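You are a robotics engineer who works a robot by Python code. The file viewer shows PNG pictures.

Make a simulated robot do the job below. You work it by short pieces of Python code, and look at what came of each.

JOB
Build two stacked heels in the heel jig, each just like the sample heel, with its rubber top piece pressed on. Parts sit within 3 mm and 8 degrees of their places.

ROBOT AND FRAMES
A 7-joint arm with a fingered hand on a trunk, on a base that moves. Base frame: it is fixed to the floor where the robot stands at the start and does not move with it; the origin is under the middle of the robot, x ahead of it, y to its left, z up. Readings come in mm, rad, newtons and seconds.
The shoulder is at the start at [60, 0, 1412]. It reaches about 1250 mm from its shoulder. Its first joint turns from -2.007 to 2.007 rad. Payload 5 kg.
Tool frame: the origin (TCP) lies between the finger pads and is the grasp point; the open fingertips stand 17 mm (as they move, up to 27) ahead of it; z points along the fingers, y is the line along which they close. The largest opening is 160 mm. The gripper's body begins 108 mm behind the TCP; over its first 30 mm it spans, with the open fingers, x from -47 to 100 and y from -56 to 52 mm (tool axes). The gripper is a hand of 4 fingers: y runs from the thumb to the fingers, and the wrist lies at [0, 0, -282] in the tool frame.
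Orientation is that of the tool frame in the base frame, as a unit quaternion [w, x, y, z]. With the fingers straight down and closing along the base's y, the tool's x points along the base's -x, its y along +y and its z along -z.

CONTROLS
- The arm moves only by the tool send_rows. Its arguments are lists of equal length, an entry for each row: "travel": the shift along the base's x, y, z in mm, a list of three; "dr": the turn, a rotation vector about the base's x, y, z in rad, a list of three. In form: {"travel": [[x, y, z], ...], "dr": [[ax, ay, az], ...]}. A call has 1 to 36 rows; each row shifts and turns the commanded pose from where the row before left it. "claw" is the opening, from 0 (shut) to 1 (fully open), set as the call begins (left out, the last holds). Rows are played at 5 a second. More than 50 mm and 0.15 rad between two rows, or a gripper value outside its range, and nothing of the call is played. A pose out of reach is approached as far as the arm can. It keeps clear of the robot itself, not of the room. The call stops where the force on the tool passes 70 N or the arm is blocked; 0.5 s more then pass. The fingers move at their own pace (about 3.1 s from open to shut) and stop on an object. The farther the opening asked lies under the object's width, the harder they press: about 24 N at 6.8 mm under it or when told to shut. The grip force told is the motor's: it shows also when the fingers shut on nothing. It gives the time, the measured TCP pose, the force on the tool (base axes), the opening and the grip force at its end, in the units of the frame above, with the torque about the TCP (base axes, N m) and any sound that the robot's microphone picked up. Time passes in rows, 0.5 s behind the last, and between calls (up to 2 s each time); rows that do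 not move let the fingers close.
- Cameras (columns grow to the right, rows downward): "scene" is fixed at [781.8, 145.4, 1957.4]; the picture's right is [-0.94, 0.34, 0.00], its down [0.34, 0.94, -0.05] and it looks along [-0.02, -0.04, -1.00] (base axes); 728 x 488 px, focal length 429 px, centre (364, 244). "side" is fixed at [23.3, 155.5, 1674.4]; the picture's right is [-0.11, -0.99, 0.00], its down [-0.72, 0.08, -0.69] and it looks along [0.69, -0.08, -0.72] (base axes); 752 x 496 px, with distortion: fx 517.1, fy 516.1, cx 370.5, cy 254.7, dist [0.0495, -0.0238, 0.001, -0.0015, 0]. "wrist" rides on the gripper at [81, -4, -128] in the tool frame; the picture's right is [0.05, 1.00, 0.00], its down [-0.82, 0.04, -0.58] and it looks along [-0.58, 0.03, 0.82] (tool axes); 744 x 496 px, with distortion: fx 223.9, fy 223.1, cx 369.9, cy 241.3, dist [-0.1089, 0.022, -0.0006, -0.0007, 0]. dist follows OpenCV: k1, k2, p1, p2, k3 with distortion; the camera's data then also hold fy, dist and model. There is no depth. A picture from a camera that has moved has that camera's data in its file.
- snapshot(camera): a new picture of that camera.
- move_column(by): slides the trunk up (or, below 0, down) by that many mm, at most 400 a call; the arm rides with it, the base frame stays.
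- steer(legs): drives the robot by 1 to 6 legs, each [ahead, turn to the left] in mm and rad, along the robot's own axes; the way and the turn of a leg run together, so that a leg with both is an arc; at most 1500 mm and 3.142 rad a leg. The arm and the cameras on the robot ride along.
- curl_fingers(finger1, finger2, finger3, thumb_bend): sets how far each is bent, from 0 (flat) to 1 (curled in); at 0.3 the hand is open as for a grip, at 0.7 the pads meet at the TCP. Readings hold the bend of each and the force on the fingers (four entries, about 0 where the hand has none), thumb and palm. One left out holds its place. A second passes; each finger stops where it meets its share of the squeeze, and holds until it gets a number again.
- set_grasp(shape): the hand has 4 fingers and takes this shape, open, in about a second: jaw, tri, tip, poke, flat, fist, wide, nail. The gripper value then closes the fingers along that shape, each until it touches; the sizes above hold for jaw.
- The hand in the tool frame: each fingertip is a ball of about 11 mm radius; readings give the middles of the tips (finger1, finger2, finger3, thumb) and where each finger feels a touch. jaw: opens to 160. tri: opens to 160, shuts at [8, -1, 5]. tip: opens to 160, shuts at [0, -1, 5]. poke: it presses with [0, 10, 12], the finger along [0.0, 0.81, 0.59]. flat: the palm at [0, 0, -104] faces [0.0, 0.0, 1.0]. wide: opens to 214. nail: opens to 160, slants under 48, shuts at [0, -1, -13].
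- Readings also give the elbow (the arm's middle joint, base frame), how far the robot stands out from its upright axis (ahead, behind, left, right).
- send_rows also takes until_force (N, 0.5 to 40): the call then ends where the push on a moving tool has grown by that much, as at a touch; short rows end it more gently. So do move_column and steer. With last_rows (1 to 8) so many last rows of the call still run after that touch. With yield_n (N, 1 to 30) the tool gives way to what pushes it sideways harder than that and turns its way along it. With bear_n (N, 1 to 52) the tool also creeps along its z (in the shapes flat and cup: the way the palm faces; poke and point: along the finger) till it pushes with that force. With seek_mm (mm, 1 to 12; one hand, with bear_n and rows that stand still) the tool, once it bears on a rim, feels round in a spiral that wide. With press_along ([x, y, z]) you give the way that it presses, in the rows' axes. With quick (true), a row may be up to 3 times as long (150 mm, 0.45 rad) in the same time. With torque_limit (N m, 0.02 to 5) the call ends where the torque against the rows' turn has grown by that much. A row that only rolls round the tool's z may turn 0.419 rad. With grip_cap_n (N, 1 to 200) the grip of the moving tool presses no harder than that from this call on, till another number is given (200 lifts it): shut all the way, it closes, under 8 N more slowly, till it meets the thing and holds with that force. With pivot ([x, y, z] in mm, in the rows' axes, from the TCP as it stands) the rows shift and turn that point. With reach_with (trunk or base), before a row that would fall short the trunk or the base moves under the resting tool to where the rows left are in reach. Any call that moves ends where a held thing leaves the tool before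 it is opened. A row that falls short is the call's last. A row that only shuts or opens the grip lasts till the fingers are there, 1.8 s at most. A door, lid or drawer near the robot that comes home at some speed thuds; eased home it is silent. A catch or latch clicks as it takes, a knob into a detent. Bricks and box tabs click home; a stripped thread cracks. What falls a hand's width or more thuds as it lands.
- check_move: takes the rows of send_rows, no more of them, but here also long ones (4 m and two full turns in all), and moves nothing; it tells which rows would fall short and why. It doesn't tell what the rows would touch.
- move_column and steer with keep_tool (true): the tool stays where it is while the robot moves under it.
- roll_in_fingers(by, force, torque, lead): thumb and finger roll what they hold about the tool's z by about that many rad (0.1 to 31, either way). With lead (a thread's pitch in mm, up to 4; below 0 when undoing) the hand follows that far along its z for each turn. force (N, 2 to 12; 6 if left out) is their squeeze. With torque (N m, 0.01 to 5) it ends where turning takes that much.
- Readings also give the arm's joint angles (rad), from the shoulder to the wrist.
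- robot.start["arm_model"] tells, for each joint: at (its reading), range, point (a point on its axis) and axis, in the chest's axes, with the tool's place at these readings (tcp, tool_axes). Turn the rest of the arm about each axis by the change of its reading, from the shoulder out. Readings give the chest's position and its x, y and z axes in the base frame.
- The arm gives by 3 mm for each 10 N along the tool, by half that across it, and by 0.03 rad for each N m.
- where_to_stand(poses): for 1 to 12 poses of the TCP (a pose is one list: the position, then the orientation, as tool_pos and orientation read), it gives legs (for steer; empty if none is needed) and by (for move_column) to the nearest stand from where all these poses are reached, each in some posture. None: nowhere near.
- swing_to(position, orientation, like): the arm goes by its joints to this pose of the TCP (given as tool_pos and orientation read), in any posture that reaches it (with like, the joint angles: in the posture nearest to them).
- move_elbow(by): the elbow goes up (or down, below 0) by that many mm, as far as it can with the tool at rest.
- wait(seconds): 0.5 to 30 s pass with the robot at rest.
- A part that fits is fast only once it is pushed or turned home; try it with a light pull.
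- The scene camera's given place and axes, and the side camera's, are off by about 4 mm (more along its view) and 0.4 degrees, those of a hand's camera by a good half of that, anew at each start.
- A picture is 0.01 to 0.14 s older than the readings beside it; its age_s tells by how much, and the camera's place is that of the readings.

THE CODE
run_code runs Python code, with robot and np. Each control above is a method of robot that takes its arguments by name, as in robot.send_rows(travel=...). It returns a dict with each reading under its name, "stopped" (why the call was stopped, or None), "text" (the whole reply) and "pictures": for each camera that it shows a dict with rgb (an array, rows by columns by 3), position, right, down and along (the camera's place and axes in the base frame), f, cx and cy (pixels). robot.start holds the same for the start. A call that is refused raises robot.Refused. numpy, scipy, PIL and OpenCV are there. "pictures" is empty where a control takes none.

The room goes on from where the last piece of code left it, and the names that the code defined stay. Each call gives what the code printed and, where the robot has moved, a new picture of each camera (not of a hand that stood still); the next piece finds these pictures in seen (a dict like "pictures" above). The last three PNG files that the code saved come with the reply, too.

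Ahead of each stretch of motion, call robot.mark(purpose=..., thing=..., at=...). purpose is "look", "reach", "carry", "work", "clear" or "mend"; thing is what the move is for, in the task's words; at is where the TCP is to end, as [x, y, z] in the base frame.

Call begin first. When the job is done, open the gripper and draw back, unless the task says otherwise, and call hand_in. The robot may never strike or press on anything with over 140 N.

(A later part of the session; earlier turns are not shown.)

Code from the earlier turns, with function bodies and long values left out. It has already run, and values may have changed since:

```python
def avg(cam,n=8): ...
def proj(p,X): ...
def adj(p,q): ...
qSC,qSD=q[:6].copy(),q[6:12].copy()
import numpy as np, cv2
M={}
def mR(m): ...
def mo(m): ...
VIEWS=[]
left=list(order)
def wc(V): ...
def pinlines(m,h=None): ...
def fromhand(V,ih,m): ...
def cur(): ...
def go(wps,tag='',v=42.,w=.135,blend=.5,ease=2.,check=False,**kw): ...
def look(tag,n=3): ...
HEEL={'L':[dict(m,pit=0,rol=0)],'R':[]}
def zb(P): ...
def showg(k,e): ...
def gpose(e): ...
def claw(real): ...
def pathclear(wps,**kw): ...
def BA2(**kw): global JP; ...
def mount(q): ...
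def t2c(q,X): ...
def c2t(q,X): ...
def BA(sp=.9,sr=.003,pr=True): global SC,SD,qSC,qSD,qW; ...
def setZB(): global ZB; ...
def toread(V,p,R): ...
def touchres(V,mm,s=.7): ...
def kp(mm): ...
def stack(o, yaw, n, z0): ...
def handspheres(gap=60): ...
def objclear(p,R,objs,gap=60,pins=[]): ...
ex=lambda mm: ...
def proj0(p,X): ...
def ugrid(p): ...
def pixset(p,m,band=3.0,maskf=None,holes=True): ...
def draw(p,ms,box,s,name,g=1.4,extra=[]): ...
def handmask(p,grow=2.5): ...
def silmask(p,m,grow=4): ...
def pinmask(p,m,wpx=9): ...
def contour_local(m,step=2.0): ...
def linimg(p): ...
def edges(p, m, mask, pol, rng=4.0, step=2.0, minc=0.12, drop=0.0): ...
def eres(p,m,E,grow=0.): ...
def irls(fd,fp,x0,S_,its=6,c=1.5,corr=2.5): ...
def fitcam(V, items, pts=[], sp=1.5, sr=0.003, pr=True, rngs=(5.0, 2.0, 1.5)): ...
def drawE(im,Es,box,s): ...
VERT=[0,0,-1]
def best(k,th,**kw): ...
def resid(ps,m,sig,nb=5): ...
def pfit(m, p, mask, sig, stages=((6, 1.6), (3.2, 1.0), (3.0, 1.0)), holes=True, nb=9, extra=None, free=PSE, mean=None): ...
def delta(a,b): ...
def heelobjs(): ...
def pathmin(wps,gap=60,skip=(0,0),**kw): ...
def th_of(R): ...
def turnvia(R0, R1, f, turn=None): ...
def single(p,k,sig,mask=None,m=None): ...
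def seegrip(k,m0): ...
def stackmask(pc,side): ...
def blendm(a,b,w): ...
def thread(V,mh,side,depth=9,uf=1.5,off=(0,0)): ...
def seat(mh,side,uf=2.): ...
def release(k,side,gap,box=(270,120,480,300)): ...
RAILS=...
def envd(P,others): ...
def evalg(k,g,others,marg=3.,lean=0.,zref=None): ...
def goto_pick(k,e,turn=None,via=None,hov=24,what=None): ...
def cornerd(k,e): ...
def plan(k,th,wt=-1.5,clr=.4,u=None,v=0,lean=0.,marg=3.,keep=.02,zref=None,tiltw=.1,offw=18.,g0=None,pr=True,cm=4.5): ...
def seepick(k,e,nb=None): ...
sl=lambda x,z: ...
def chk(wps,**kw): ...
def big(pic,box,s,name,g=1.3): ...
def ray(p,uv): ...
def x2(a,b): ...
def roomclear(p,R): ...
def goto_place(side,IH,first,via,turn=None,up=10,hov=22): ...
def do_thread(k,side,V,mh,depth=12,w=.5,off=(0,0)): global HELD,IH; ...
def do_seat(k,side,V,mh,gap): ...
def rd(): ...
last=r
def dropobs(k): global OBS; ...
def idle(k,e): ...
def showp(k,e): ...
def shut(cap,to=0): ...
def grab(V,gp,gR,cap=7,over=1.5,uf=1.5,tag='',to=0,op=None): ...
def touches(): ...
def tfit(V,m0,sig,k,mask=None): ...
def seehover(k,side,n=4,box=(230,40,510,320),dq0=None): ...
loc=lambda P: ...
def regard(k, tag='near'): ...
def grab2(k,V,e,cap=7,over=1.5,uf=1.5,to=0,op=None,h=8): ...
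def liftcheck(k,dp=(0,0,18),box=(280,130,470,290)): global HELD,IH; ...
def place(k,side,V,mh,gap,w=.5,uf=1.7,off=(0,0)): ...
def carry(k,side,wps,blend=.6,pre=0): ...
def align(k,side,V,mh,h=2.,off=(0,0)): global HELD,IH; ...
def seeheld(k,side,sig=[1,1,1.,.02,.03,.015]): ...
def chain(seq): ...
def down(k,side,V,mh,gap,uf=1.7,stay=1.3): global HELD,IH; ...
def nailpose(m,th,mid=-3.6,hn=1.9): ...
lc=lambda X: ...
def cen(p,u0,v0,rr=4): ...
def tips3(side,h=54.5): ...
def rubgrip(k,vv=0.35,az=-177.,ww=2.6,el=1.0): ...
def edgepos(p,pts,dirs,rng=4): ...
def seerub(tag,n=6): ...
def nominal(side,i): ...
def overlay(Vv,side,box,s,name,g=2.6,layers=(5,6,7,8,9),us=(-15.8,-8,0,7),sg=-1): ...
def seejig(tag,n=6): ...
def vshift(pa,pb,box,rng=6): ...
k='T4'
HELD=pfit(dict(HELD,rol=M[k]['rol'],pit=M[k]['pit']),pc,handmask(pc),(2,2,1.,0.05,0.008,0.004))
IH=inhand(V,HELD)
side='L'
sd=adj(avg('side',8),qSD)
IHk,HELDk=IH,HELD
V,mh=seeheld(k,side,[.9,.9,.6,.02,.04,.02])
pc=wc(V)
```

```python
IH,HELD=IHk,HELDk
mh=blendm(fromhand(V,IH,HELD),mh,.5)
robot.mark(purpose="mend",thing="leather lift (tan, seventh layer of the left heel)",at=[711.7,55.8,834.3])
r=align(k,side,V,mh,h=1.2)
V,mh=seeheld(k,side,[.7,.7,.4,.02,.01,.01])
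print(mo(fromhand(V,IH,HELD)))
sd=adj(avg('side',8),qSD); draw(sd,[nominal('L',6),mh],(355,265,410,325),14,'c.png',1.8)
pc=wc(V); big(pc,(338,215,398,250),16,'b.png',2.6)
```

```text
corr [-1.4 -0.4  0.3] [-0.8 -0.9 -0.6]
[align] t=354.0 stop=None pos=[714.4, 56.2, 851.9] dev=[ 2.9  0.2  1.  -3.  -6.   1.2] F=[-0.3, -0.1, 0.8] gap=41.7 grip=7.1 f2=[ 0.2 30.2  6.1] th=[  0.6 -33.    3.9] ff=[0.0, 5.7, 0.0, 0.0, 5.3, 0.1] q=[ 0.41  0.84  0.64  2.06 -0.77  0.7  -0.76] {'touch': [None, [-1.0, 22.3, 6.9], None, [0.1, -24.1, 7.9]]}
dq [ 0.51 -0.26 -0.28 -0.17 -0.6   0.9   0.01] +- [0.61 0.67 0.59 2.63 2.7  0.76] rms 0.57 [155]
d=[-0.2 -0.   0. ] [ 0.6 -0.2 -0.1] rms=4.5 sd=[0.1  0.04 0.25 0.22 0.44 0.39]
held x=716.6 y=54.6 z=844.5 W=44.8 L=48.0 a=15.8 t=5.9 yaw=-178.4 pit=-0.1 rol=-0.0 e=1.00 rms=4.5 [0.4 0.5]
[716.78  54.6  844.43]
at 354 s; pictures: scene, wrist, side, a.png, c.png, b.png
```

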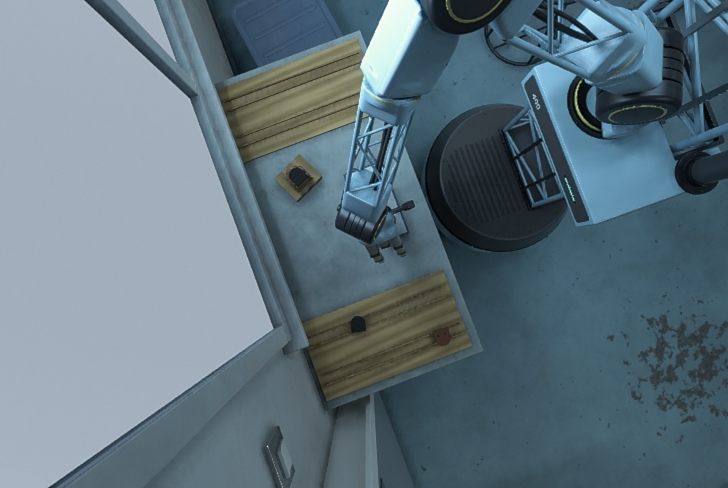

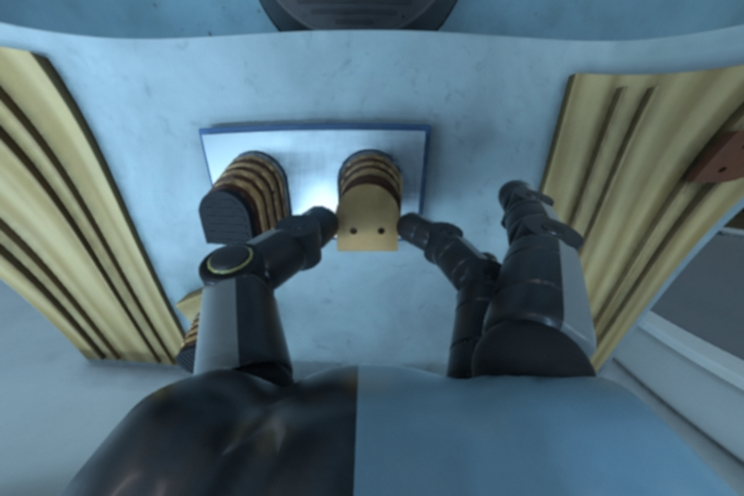

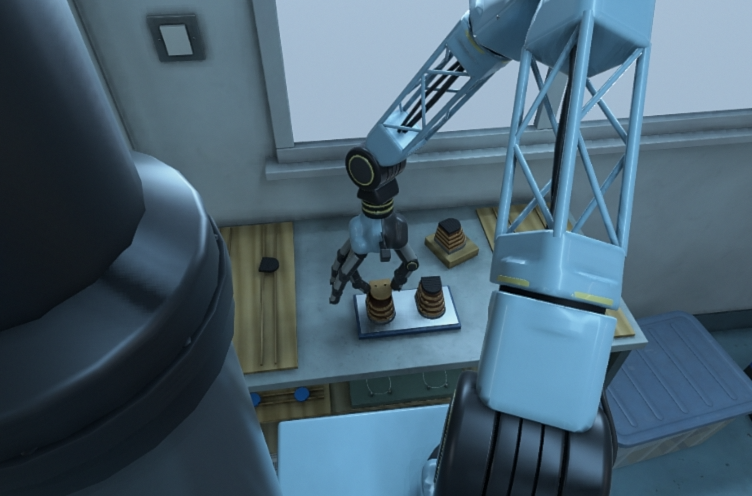

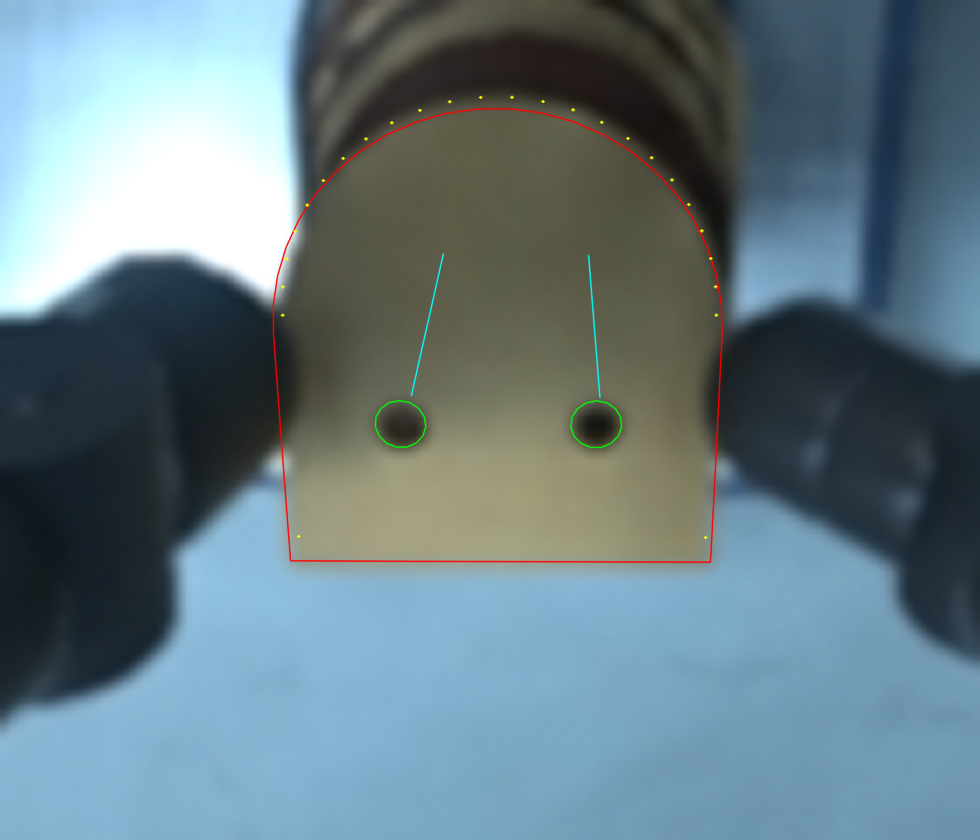

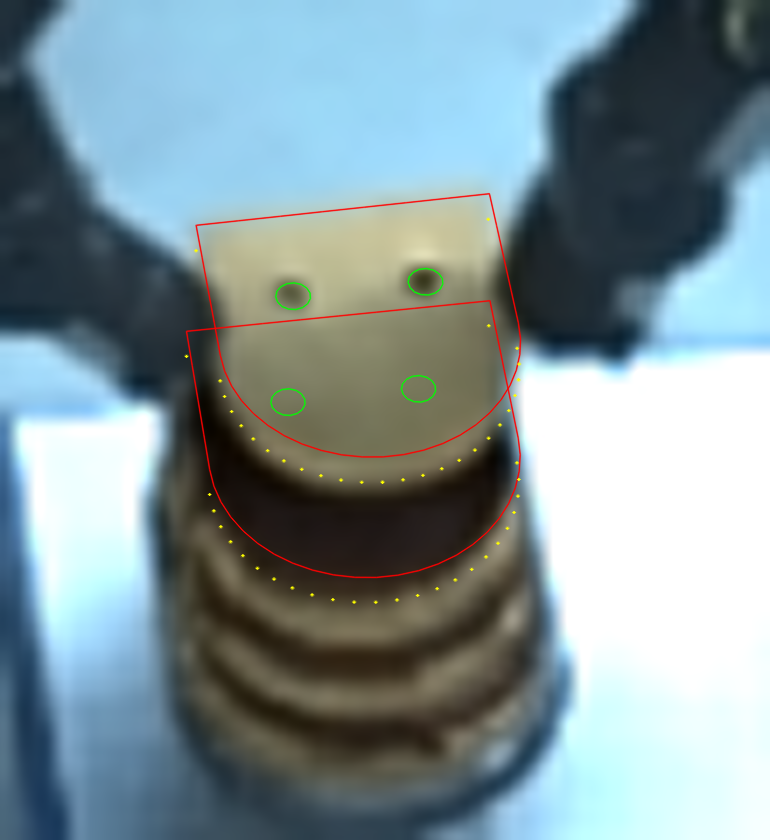

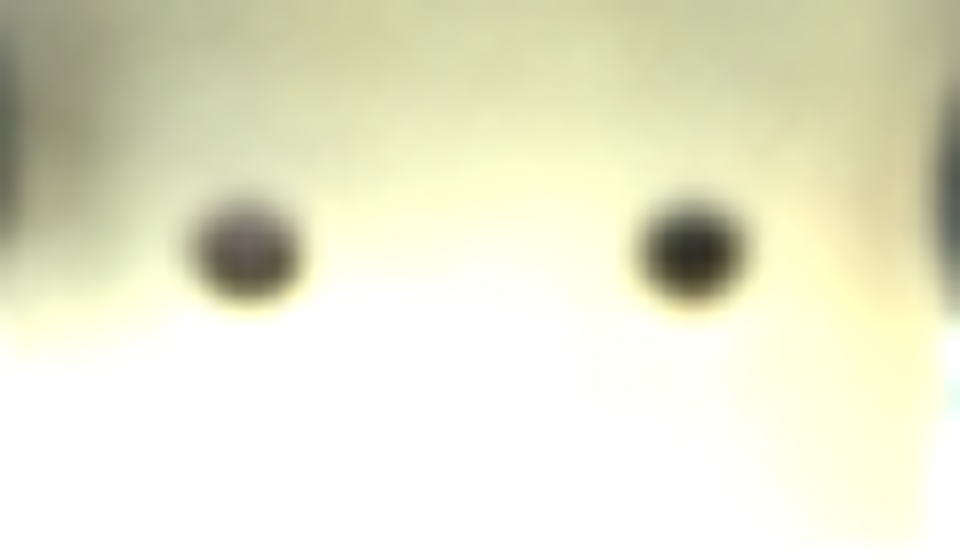

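```python
robot.mark(purpose="carry",thing="leather lift (tan, seventh layer of the left heel)",at=[712.5,56.3,834.3])
mh_=dict(mh,x=mh['x']+0.6,y=mh['y']+0.15)
out=down(k,side,V,mh_,55.)
print(len(HEEL['L']), left)
sd=adj(avg('side',8),qSD); draw(sd,[nominal('L',7),nominal('R',9)],(350,265,460,330),10,'c.png',1.6)
```

```text
[seat] t=356.0 stop=None pos=[710.8, 57.1, 833.4] dev=[-0.6  0.8 -0.6 -0.8 -3.3  0.9] F=[1.1, -0.7, -0.3] gap=41.7 grip=7.4 f2=[ 0.2 30.2  6.1] th=[  0.6 -33.    3.9] ff=[0.0, 5.8, 0.1, 0.0, 5.1, 0.1] q=[ 0.39  0.87  0.61  2.06 -0.79  0.68 -0.74] {'touch': [None, [-0.6, 21.5, 7.0], None, [-0.5, -24.5, 8.6]]}
   corr [-1.   0.4 -0.5] 1.1 over the seat (of 18.7)
[open] t=357.5 stop=None pos=[710.8, 57.2, 833.4] dev=[-0.4  0.6 -0.4 -0.6 -2.3  0.6] F=[0.7, 0.2, 0.8] gap=51.8 grip=0.1 f2=[-0.6 36.4  6. ] th=[ -0.7 -37.9   4.3] ff=[0.0, 0.0, 0.0, 0.1, 0.0, 0.0] q=[ 0.39  0.86  0.61  2.06 -0.79  0.67 -0.74] {'mean force': [0.22, -0.21, 0.18]}
dq [ 0.67  0.57 -0.21 -0.4  -0.05  0.62  0.1 ] +- [0.56 0.51 0.54 2.27 2.61 0.7 ] rms 0.58 [159]
placed d=[0.1 0.3 0.2] [ 2.3 -0.8 -2.1] rms=7.0 sd=[0.15 0.08 0.4  0.26 0.84 0.62]
8 ['B1', 'RubL']
at 358 s; pictures: scene, wrist, side, a.png, c.png
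```

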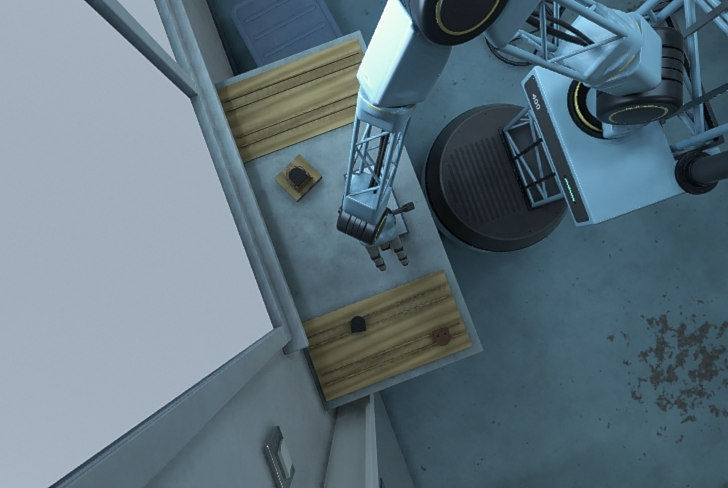

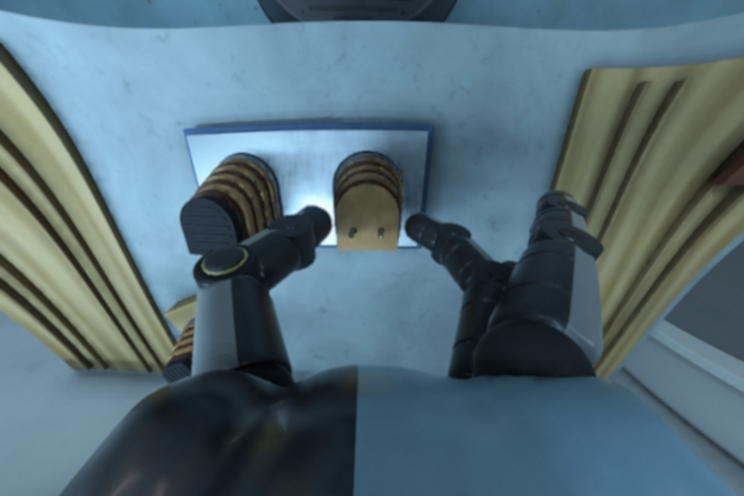

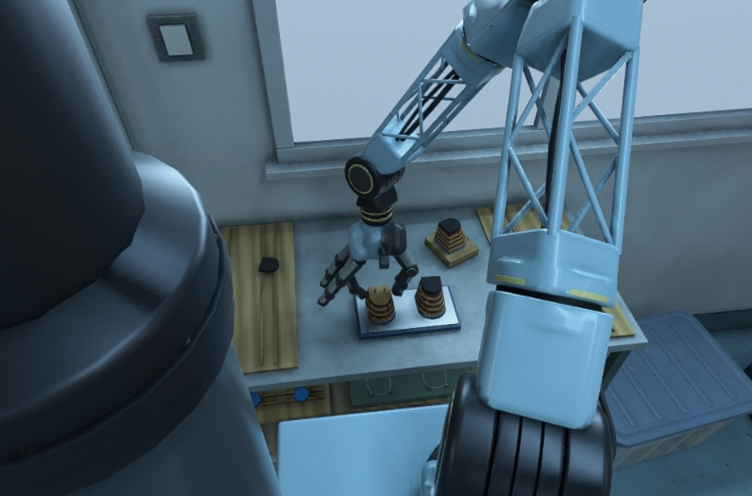

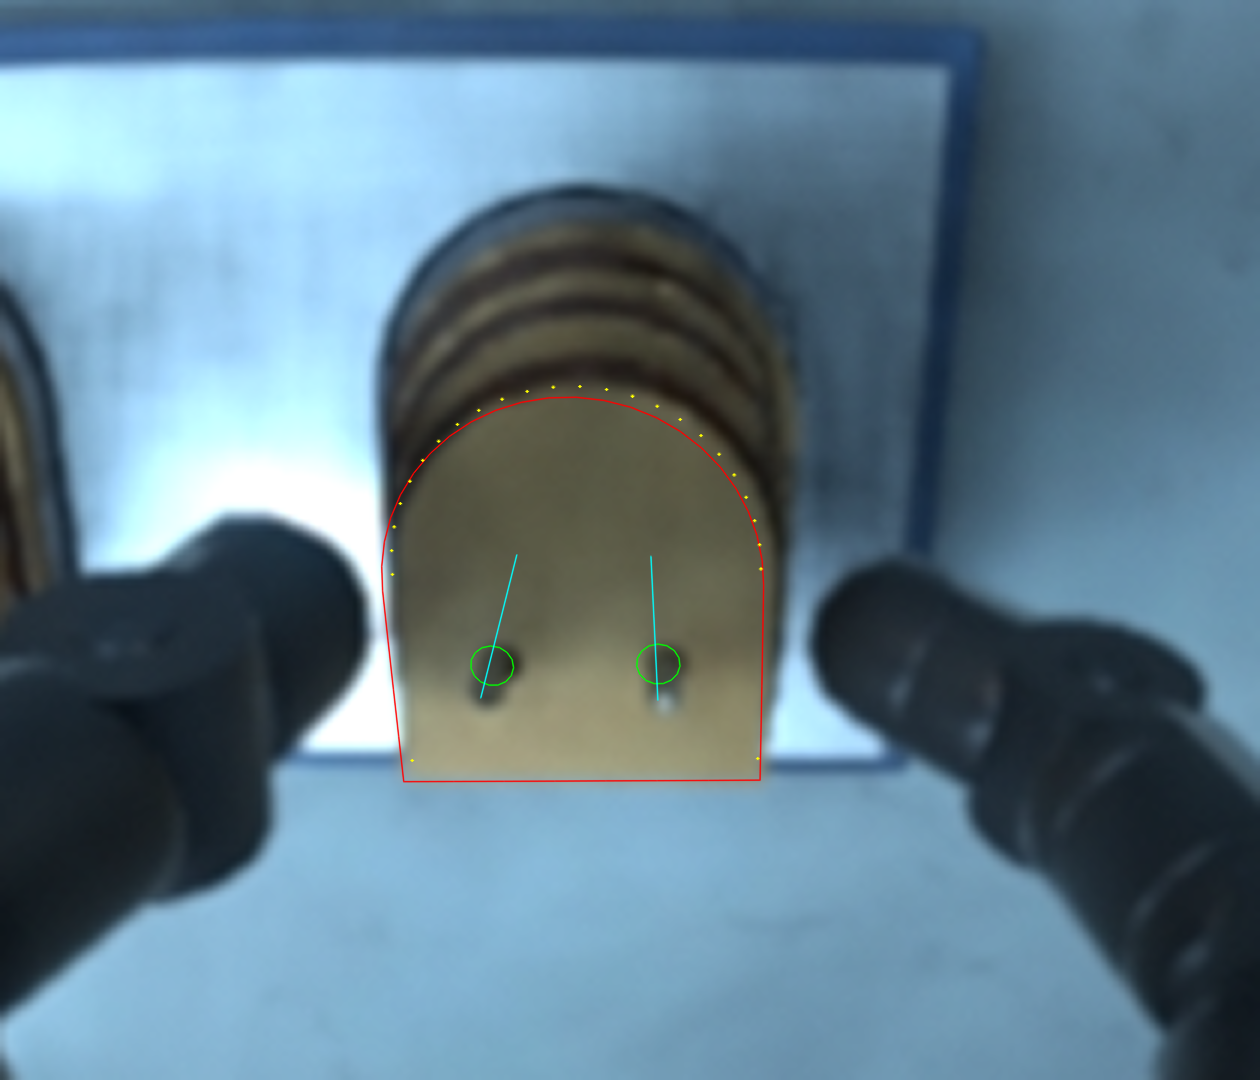

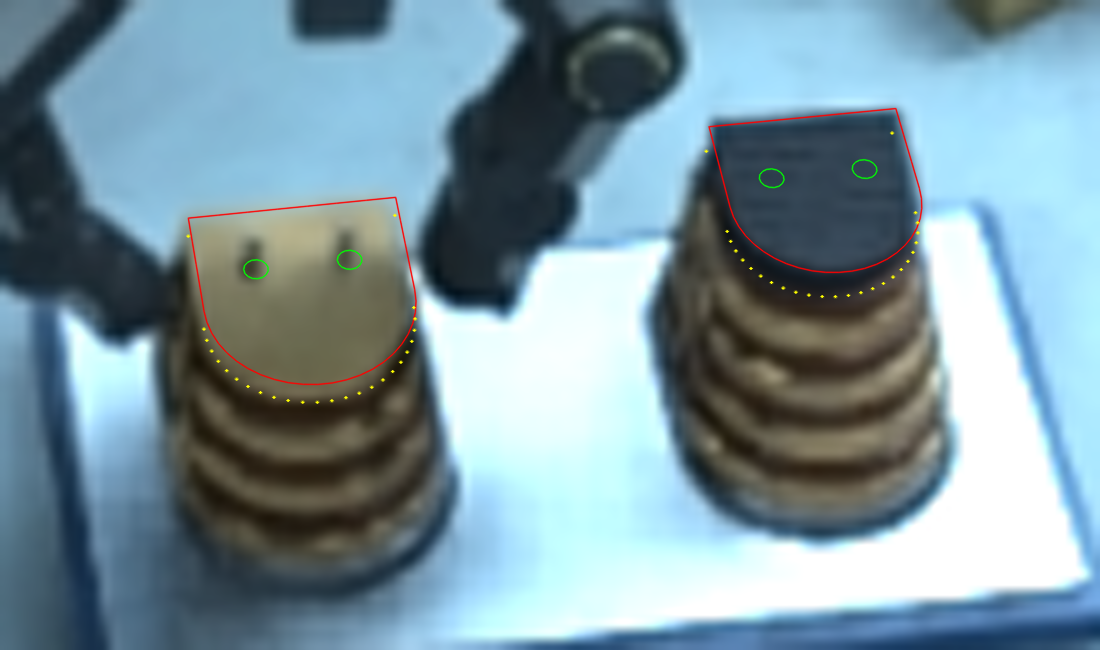

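```python
k='B1'
e=best(k,88,zref=VERT)
wps,gp=goto_pick(k,e,via=[((708,95,882),0.1),((682,260,870),0.6)])
wps=[wps[0],wps[1],wps[2],(wps[-1][0]+np.array([2,-12,30.]),wps[-1][1]),wps[-1]]
print([ (np.round(w[0],1).tolist(), round(float(th_of(w[1])),1)) for w in wps])
chk(wps,blend=.8); print(pathmin(wps,gap=55,blend=.8))
```

```text
B1 cost 0.6 th 88 jig 181 uvw [3.7 3.2 0.1] dir [-90.   1.] ang [0. 2.] w [-0.5  0.5] off 1 gap 42.5 {'board': 0.0, 'rail': 1.1} {}
      idle {'rail': 2.9, 'board': 3.7} tcp [656.9 404.  787.4] z [ 0.01 -0.   -1.  ]
rows 16 sample 159.0 heels [  3.   7.  17.  30. 277. 284. 282. 280.] 30.0 room 122.0
[([711.4, 57.0, 862.0], 177.8), ([708.0, 95.0, 882.0], 168.9), ([682.0, 260.0, 870.0], 124.0), ([658.7, 392.0, 841.4], 88.1), ([656.7, 404.0, 811.4], 88.1)]
16 every row is in reach
fingertips at the last pose, as now bent (base frame): [[778.0, 431.0, 824.0], [693.0, 404.0, 805.0], [774.0, 371.0, 821.0], [619.0, 406.0, 807.0]]
rows 16 sample 158.0 heels [  5.   9.  18.  30. 262. 272. 279. 280.] 30.0 room 122.0
[[158.44   5.05 176.06]
 [161.42   8.57 177.6 ]
 [175.72  17.73 182.27]
 [205.18  30.19 188.55]
 [234.48  38.48 191.11]
 [263.62  53.23 184.21]
 [294.06  74.36 176.51]
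 [325.59  98.82 170.52]
 [357.95 125.54 166.5 ]
 [386.78 154.03 165.29]
 [405.72 183.7  167.79]
 [422.88 214.41 158.01]
 [437.8  246.03 145.74]
 [449.88 261.54 135.86]
 [461.81 272.24 128.27]
 [470.87 278.54 123.62]
 [473.95 280.49 122.15]]
at 358 s; pictures: scene, wrist, side
```

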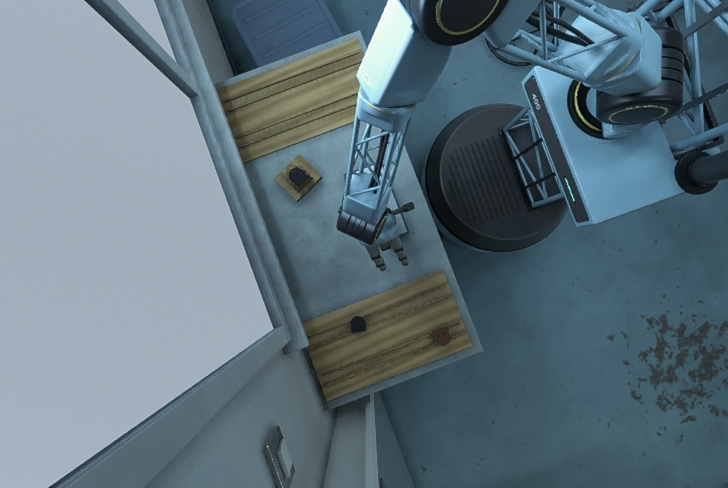

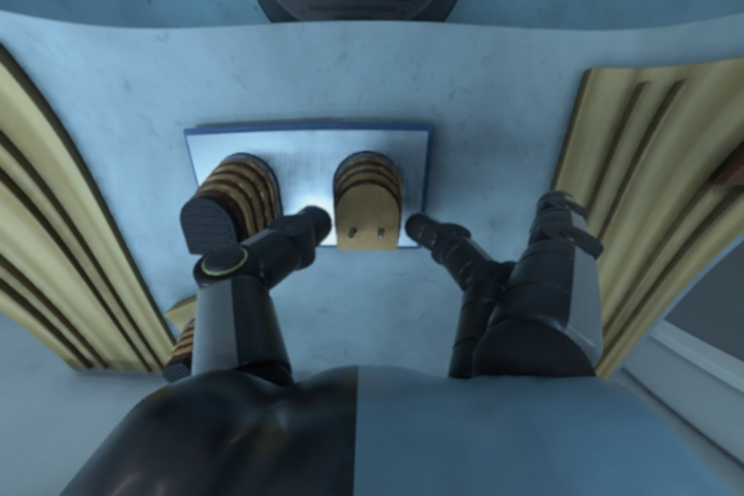

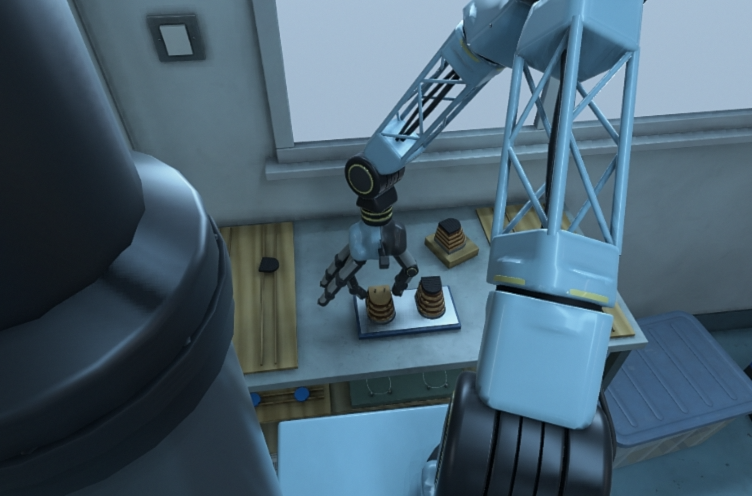

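```python
robot.mark(purpose="reach",thing="leather lift (brown, eighth layer of the left heel)",at=[float(x) for x in gp])
r=go(wps,'to B1',blend=.8)
R0_=list(RAILS); V=seepick(k,e); RAILS[:]=R0_
e=plan(k,88,zref=VERT,g0=e['g'],clr=1.5,wt=0.5)
print(M[k])
```

```text
[to B1] t=361.2 stop=None pos=[657.8, 405.0, 809.2] dev=[ 1.1  1.  -2.2  0.  -8.8 -2.4] F=[-0.3, 0.2, 0.2] gap=51.9 grip=0.1 f2=[-0.6 36.4  6. ] th=[ -0.7 -37.9   4.3] ff=[0.0, 0.0, 0.0, 0.1, 0.0, 0.1] q=[-0.62  0.83  0.14  1.94 -0.3   0.38  1.03] {}
B1 d=[-0.3  0.1  0.6] [0.5 2.2 0.2] rms=2.8 sd=[0.06 0.28 0.53 0.38 0.54 0.61]
jig shift [-0.02  0.05  0.06]
dq [ 0.31 -0.52 -0.75  0.92 -0.63 -1.07] mount [ 0.15  1.17 -0.99]
ZB 769.1 B2 775.3
B1 cost 0.1 th 88 jig 181 uvw [3.2 3.2 0.1] dir [-90.   1.] ang [0. 1.] w [-0.3  0.4] off 2 gap 42.5 {'board': 0.1, 'rail': 1.6} {}
      idle {'rail': 2.9, 'board': 4.2} tcp [656.8 403.5 787.6] z [ 0.01 -0.   -1.  ]
{'x': np.float64(656.4951514759301), 'y': np.float64(400.28330453216444), 'z': np.float64(782.4187222803345), 'yaw': np.float64(1.536290629271695), 'pit': np.float64(-0.010667681766500493), 'rol': np.float64(0.007049839504656877), 'W': 42.55, 'L': 45.31, 'a': 15.8, 't': 5.9, 'e': 1, 'rms': 2.1212715438069267, 'sigs': [0.4, 0.5], 'rh': 2.6}
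at 361 s; pictures: scene, wrist, side, a.png
```

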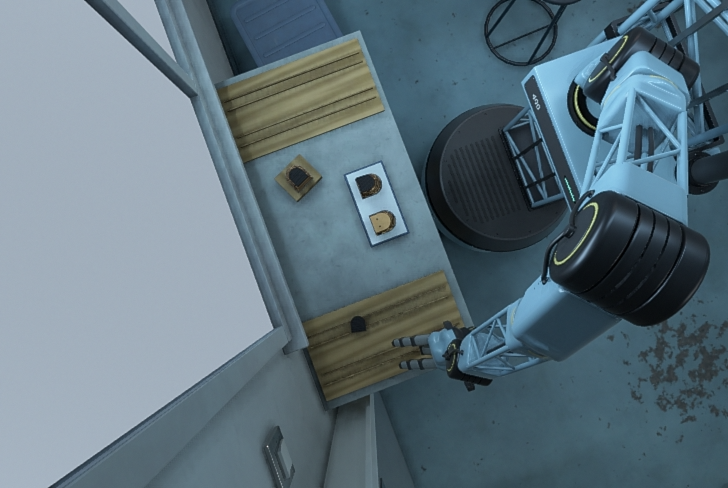

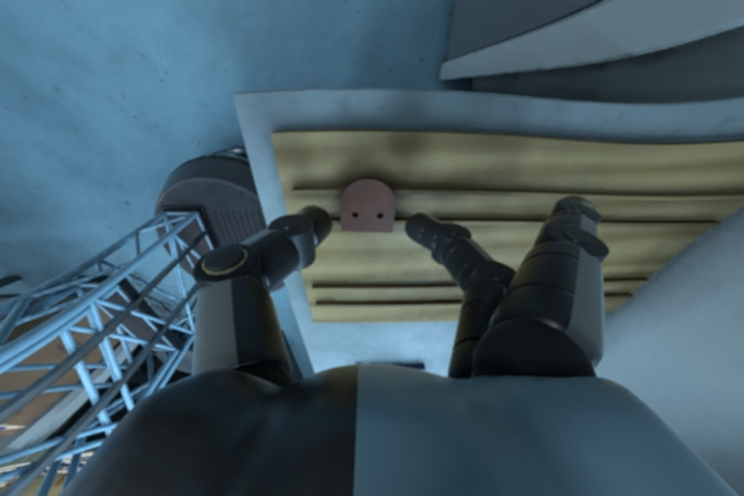

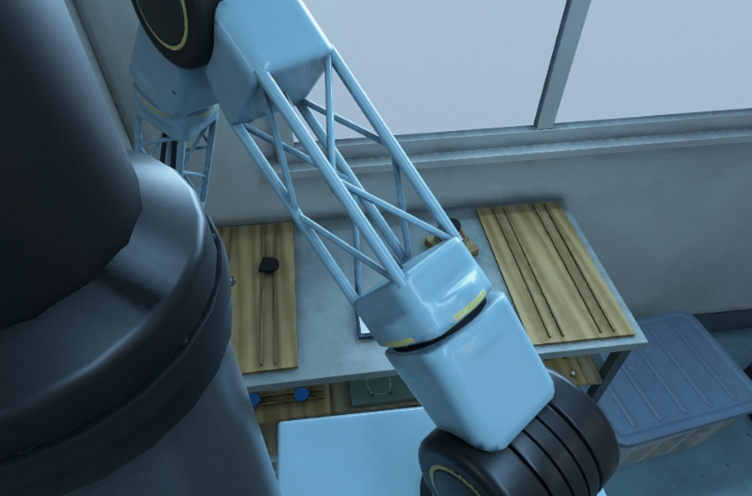

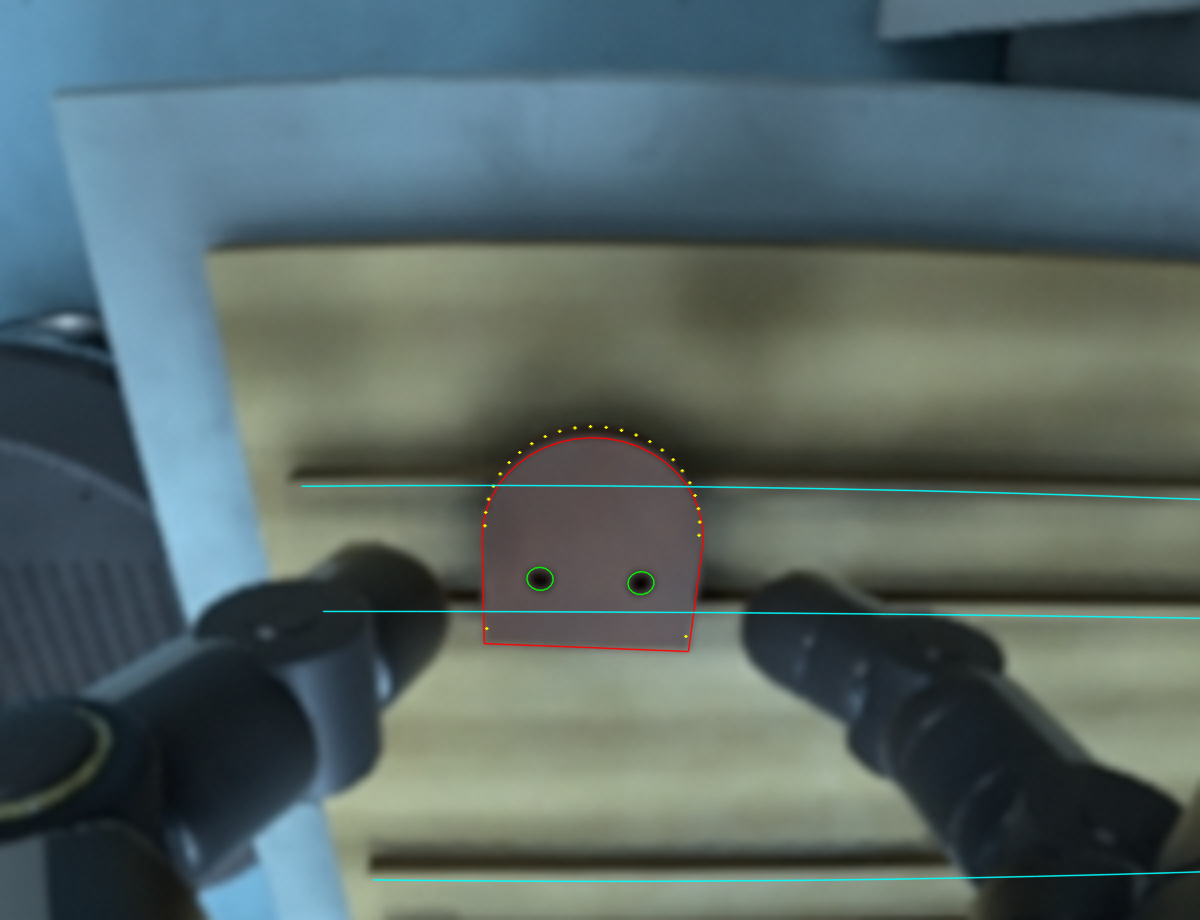

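```python
gp,gR=gpose(e)
robot.mark(purpose="reach",thing="leather lift (brown, eighth layer of the left heel)",at=[float(x) for x in gp])
ok=grab(V,gp,gR,cap=7,tag=k,over=0.3)
print(ok)
if ok:
    if min(last['finger forces'][1],last['finger forces'][4])<4.5: shut(7)
    V,HELD,IH=seegrip(k,M[k])
    side='L'
    wps,hp=goto_place(side,IH,first=[(0,-2,26)],via=[((672,310,862),0.25),((702,155,880),0.78)],up=7.5)
    print([ (np.round(w[0],1).tolist(), round(float(th_of(w[1])),1)) for w in wps])
    chk(wps,blend=0.6)
    c_=pathmin(wps,gap=43,blend=0.6)
```

```text
[down B1] t=362.7 stop=None pos=[655.7, 402.3, 788.4] dev=[-0.8 -1.6  0.2  1.  -6.  -2.7] F=[0.4, 0.0, 0.3] gap=51.9 grip=0.1 f2=[-0.6 36.4  6. ] th=[ -0.7 -37.9   4.3] ff=[0.0, 0.1, 0.0, 0.1, 0.1, 0.1] q=[-0.63  0.86  0.13  1.93 -0.31  0.35  1.03] {}
   stopped -0.2 mm over the plan
[close] t=363.8 stop=None pos=[655.6, 402.3, 788.4] dev=[-0.7 -1.1  0.2  0.7 -4.2 -1.9] F=[-0.3, -0.1, -0.1] gap=40.0 grip=6.9 f2=[-0.1 29.6  5.9] th=[ -0.7 -32.6   3.8] ff=[0.0, 4.5, 0.0, 0.0, 4.5, 0.0] q=[-0.63  0.86  0.13  1.94 -0.31  0.35  1.03] {'mean force': [0.03, -0.1, 0.12], 'touch': [None, [-0.1, 19.5, 6.0], None, [-0.1, -22.4, 6.0]]}
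   idle [[30.0, 121.0, -12.0], [-30.0, 121.0, -12.0]]
   touch angles [0, 10]
True
B1 d=[-0.9  1.5  0.6] [ 0.2  0.7 -0.4] rms=1.6 sd=[0.05 0.21 0.36 0.28 0.49 0.48]
   in hand [-1.12 -1.13  4.62] touch in part [array([  1. , -20.6,  -1. ]), array([ 1.1, 21.2, -1.7])]
hover [715.1  56.2 855.3] -179.1 [-0.    0.02 -1.  ]
[([656.3, 401.2, 814.5], 88.1), ([672.0, 310.0, 862.0], 111.3), ([702.0, 155.0, 880.0], 160.5), ([715.1, 56.2, 877.3], -179.1), ([715.1, 56.2, 855.3], -179.1)]
16 every row is in reach
fingertips at the last pose, as now bent (base frame): [[684.0, 177.0, 869.0], [715.0, 86.0, 850.0], [744.0, 178.0, 869.0], [716.0, 24.0, 851.0]]
rows 16 sample 165.0 heels [277. 277. 275. 263.  28.  24.  18.  14.] 28.0 room 123.0
at 364 s; pictures: scene, wrist, side, a.png
```

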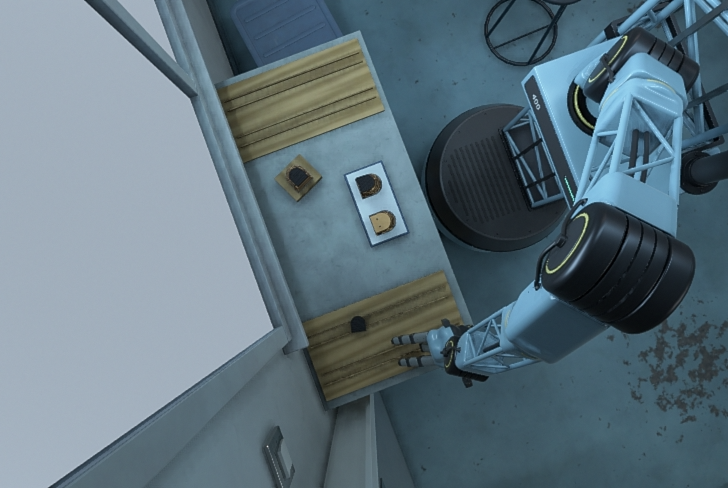

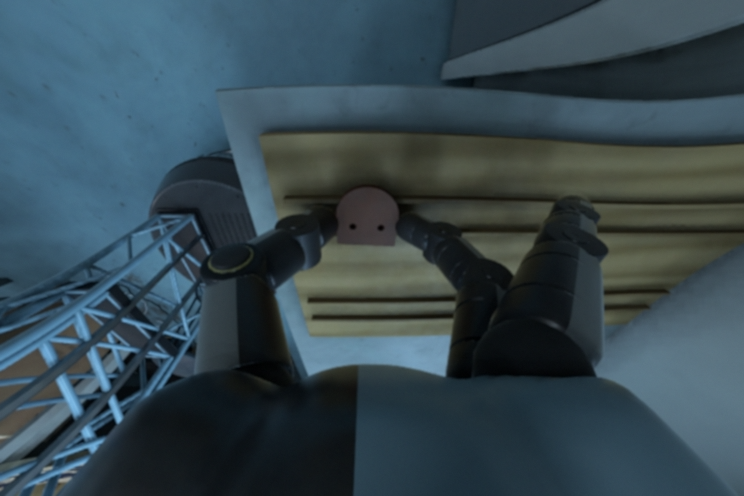

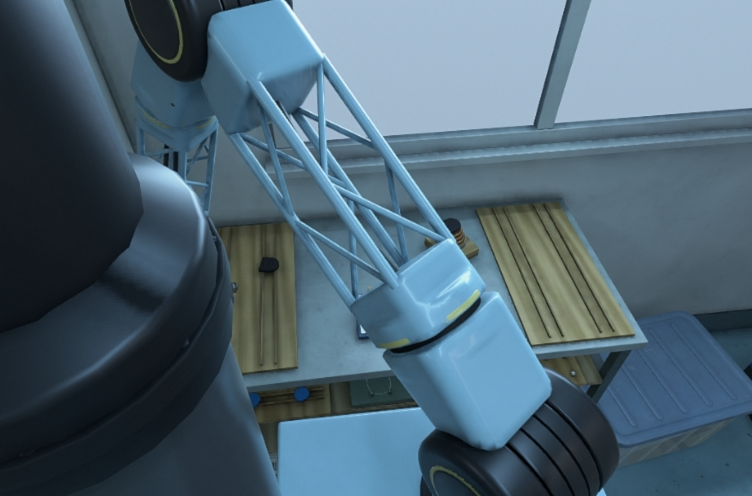

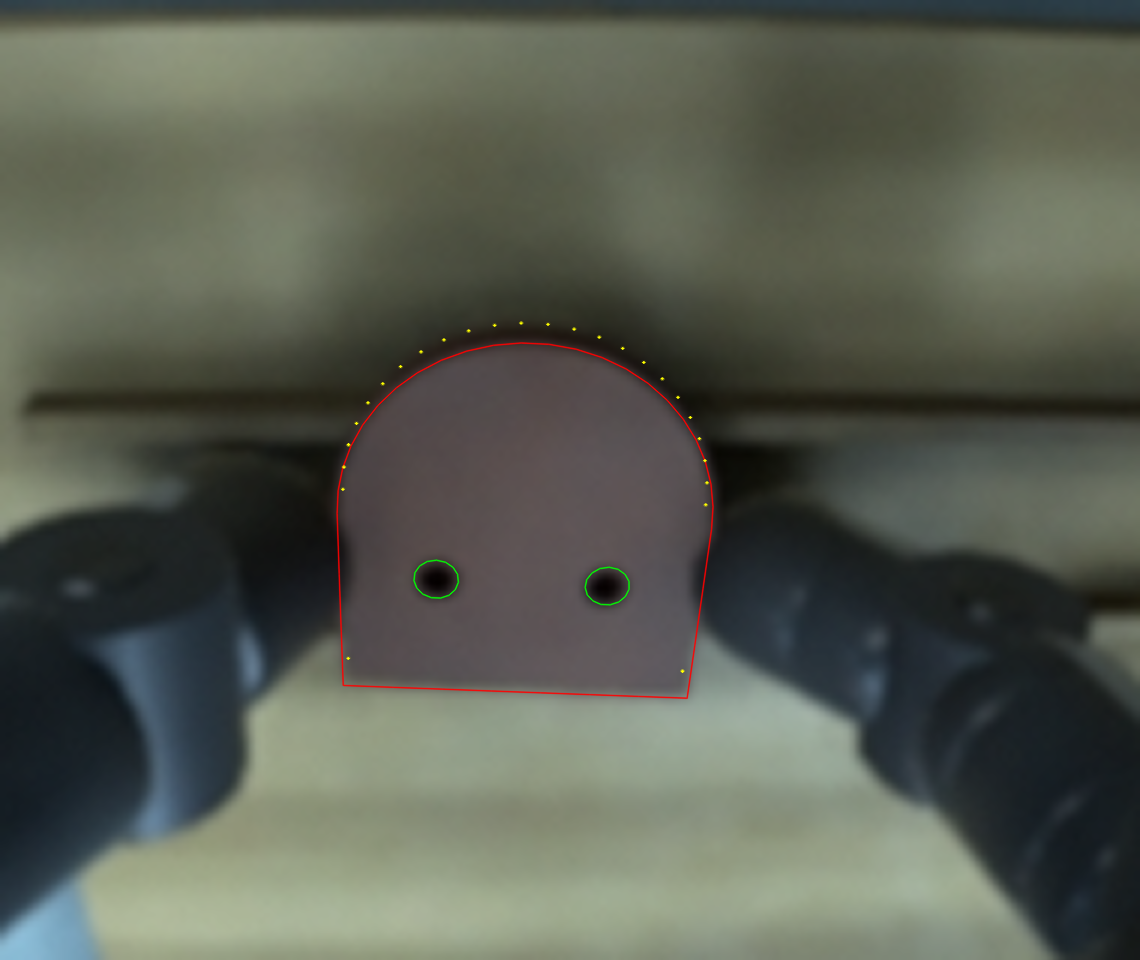

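```python
robot.mark(purpose="carry",thing="leather lift (brown, eighth layer of the left heel)",at=[float(x) for x in wps[-1][0]])
r=carry(k,side,wps)
if not last.get('stopped'):
    V,mh=seehover(k,side)
    print(fromhand(V,IH,HELD)); print(mo(HEEL['L'][0]))
    sd=adj(avg('side',8),qSD); draw(sd,[nominal('L',7),mh],(355,265,410,325),14,'c.png',1.8)
```

```text
[carry B1] t=367.2 stop=None pos=[713.5, 55.6, 854.7] dev=[-1.6 -0.6 -0.6 -5.8  1.3 -5.6] F=[0.2, -0.1, 0.0] gap=39.0 grip=6.6 f2=[-0.1 27.9  5.7] th=[ -0.7 -32.6   3.8] ff=[0.0, 5.6, 0.0, 0.0, 5.3, 0.1] q=[ 0.35  0.74  0.54  2.19 -0.88  0.45 -0.69] {'touch': [None, [-0.5, 20.0, 7.1], None, [0.4, -23.8, 6.7]]}
dq [-0.4  -0.76  0.32 -0.66 -0.02 -0.82 -0.05] +- [0.59 0.66 0.48 2.63 2.55 0.74] rms 0.66 [171]
   touch n 1 [[-0.5, 20.0, 7.1], [0.4, -23.8, 6.7]] h [-2.3 -2. ]
held d=[ 0.3 -0.1 -0.2] [-0.  -1.4 -0.8] rms=4.5 sd=[0.13 0.03 0.21 0.19 0.5  0.3 ]
held x=715.4 y=53.8 z=850.3 W=42.5 L=45.3 a=15.8 t=5.9 yaw=-179.3 pit=-1.5 rol=-0.6 e=1.00 rms=4.5 [0.4 0.5]
{'x': np.float64(715.0614233238869), 'y': np.float64(53.91571592132962), 'z': np.float64(850.5139338386045), 'yaw': np.float64(-3.128189653518801), 'pit': np.float64(-0.0011233003829871357), 'rol': np.float64(0.003457350627338318), 'W': 42.55, 'L': 45.31, 'a': 15.8, 't': 5.9, 'e': 1, 'rms': 1.642040397948715, 'sigs': [0.4, 0.5], 'rh': 2.6, 'sd': array([0.05, 0.21, 0.36, 0.  , 0.01, 0.01])}
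[716.19  55.18 783.15]
at 367 s; pictures: scene, wrist, side, a.png, c.png
```

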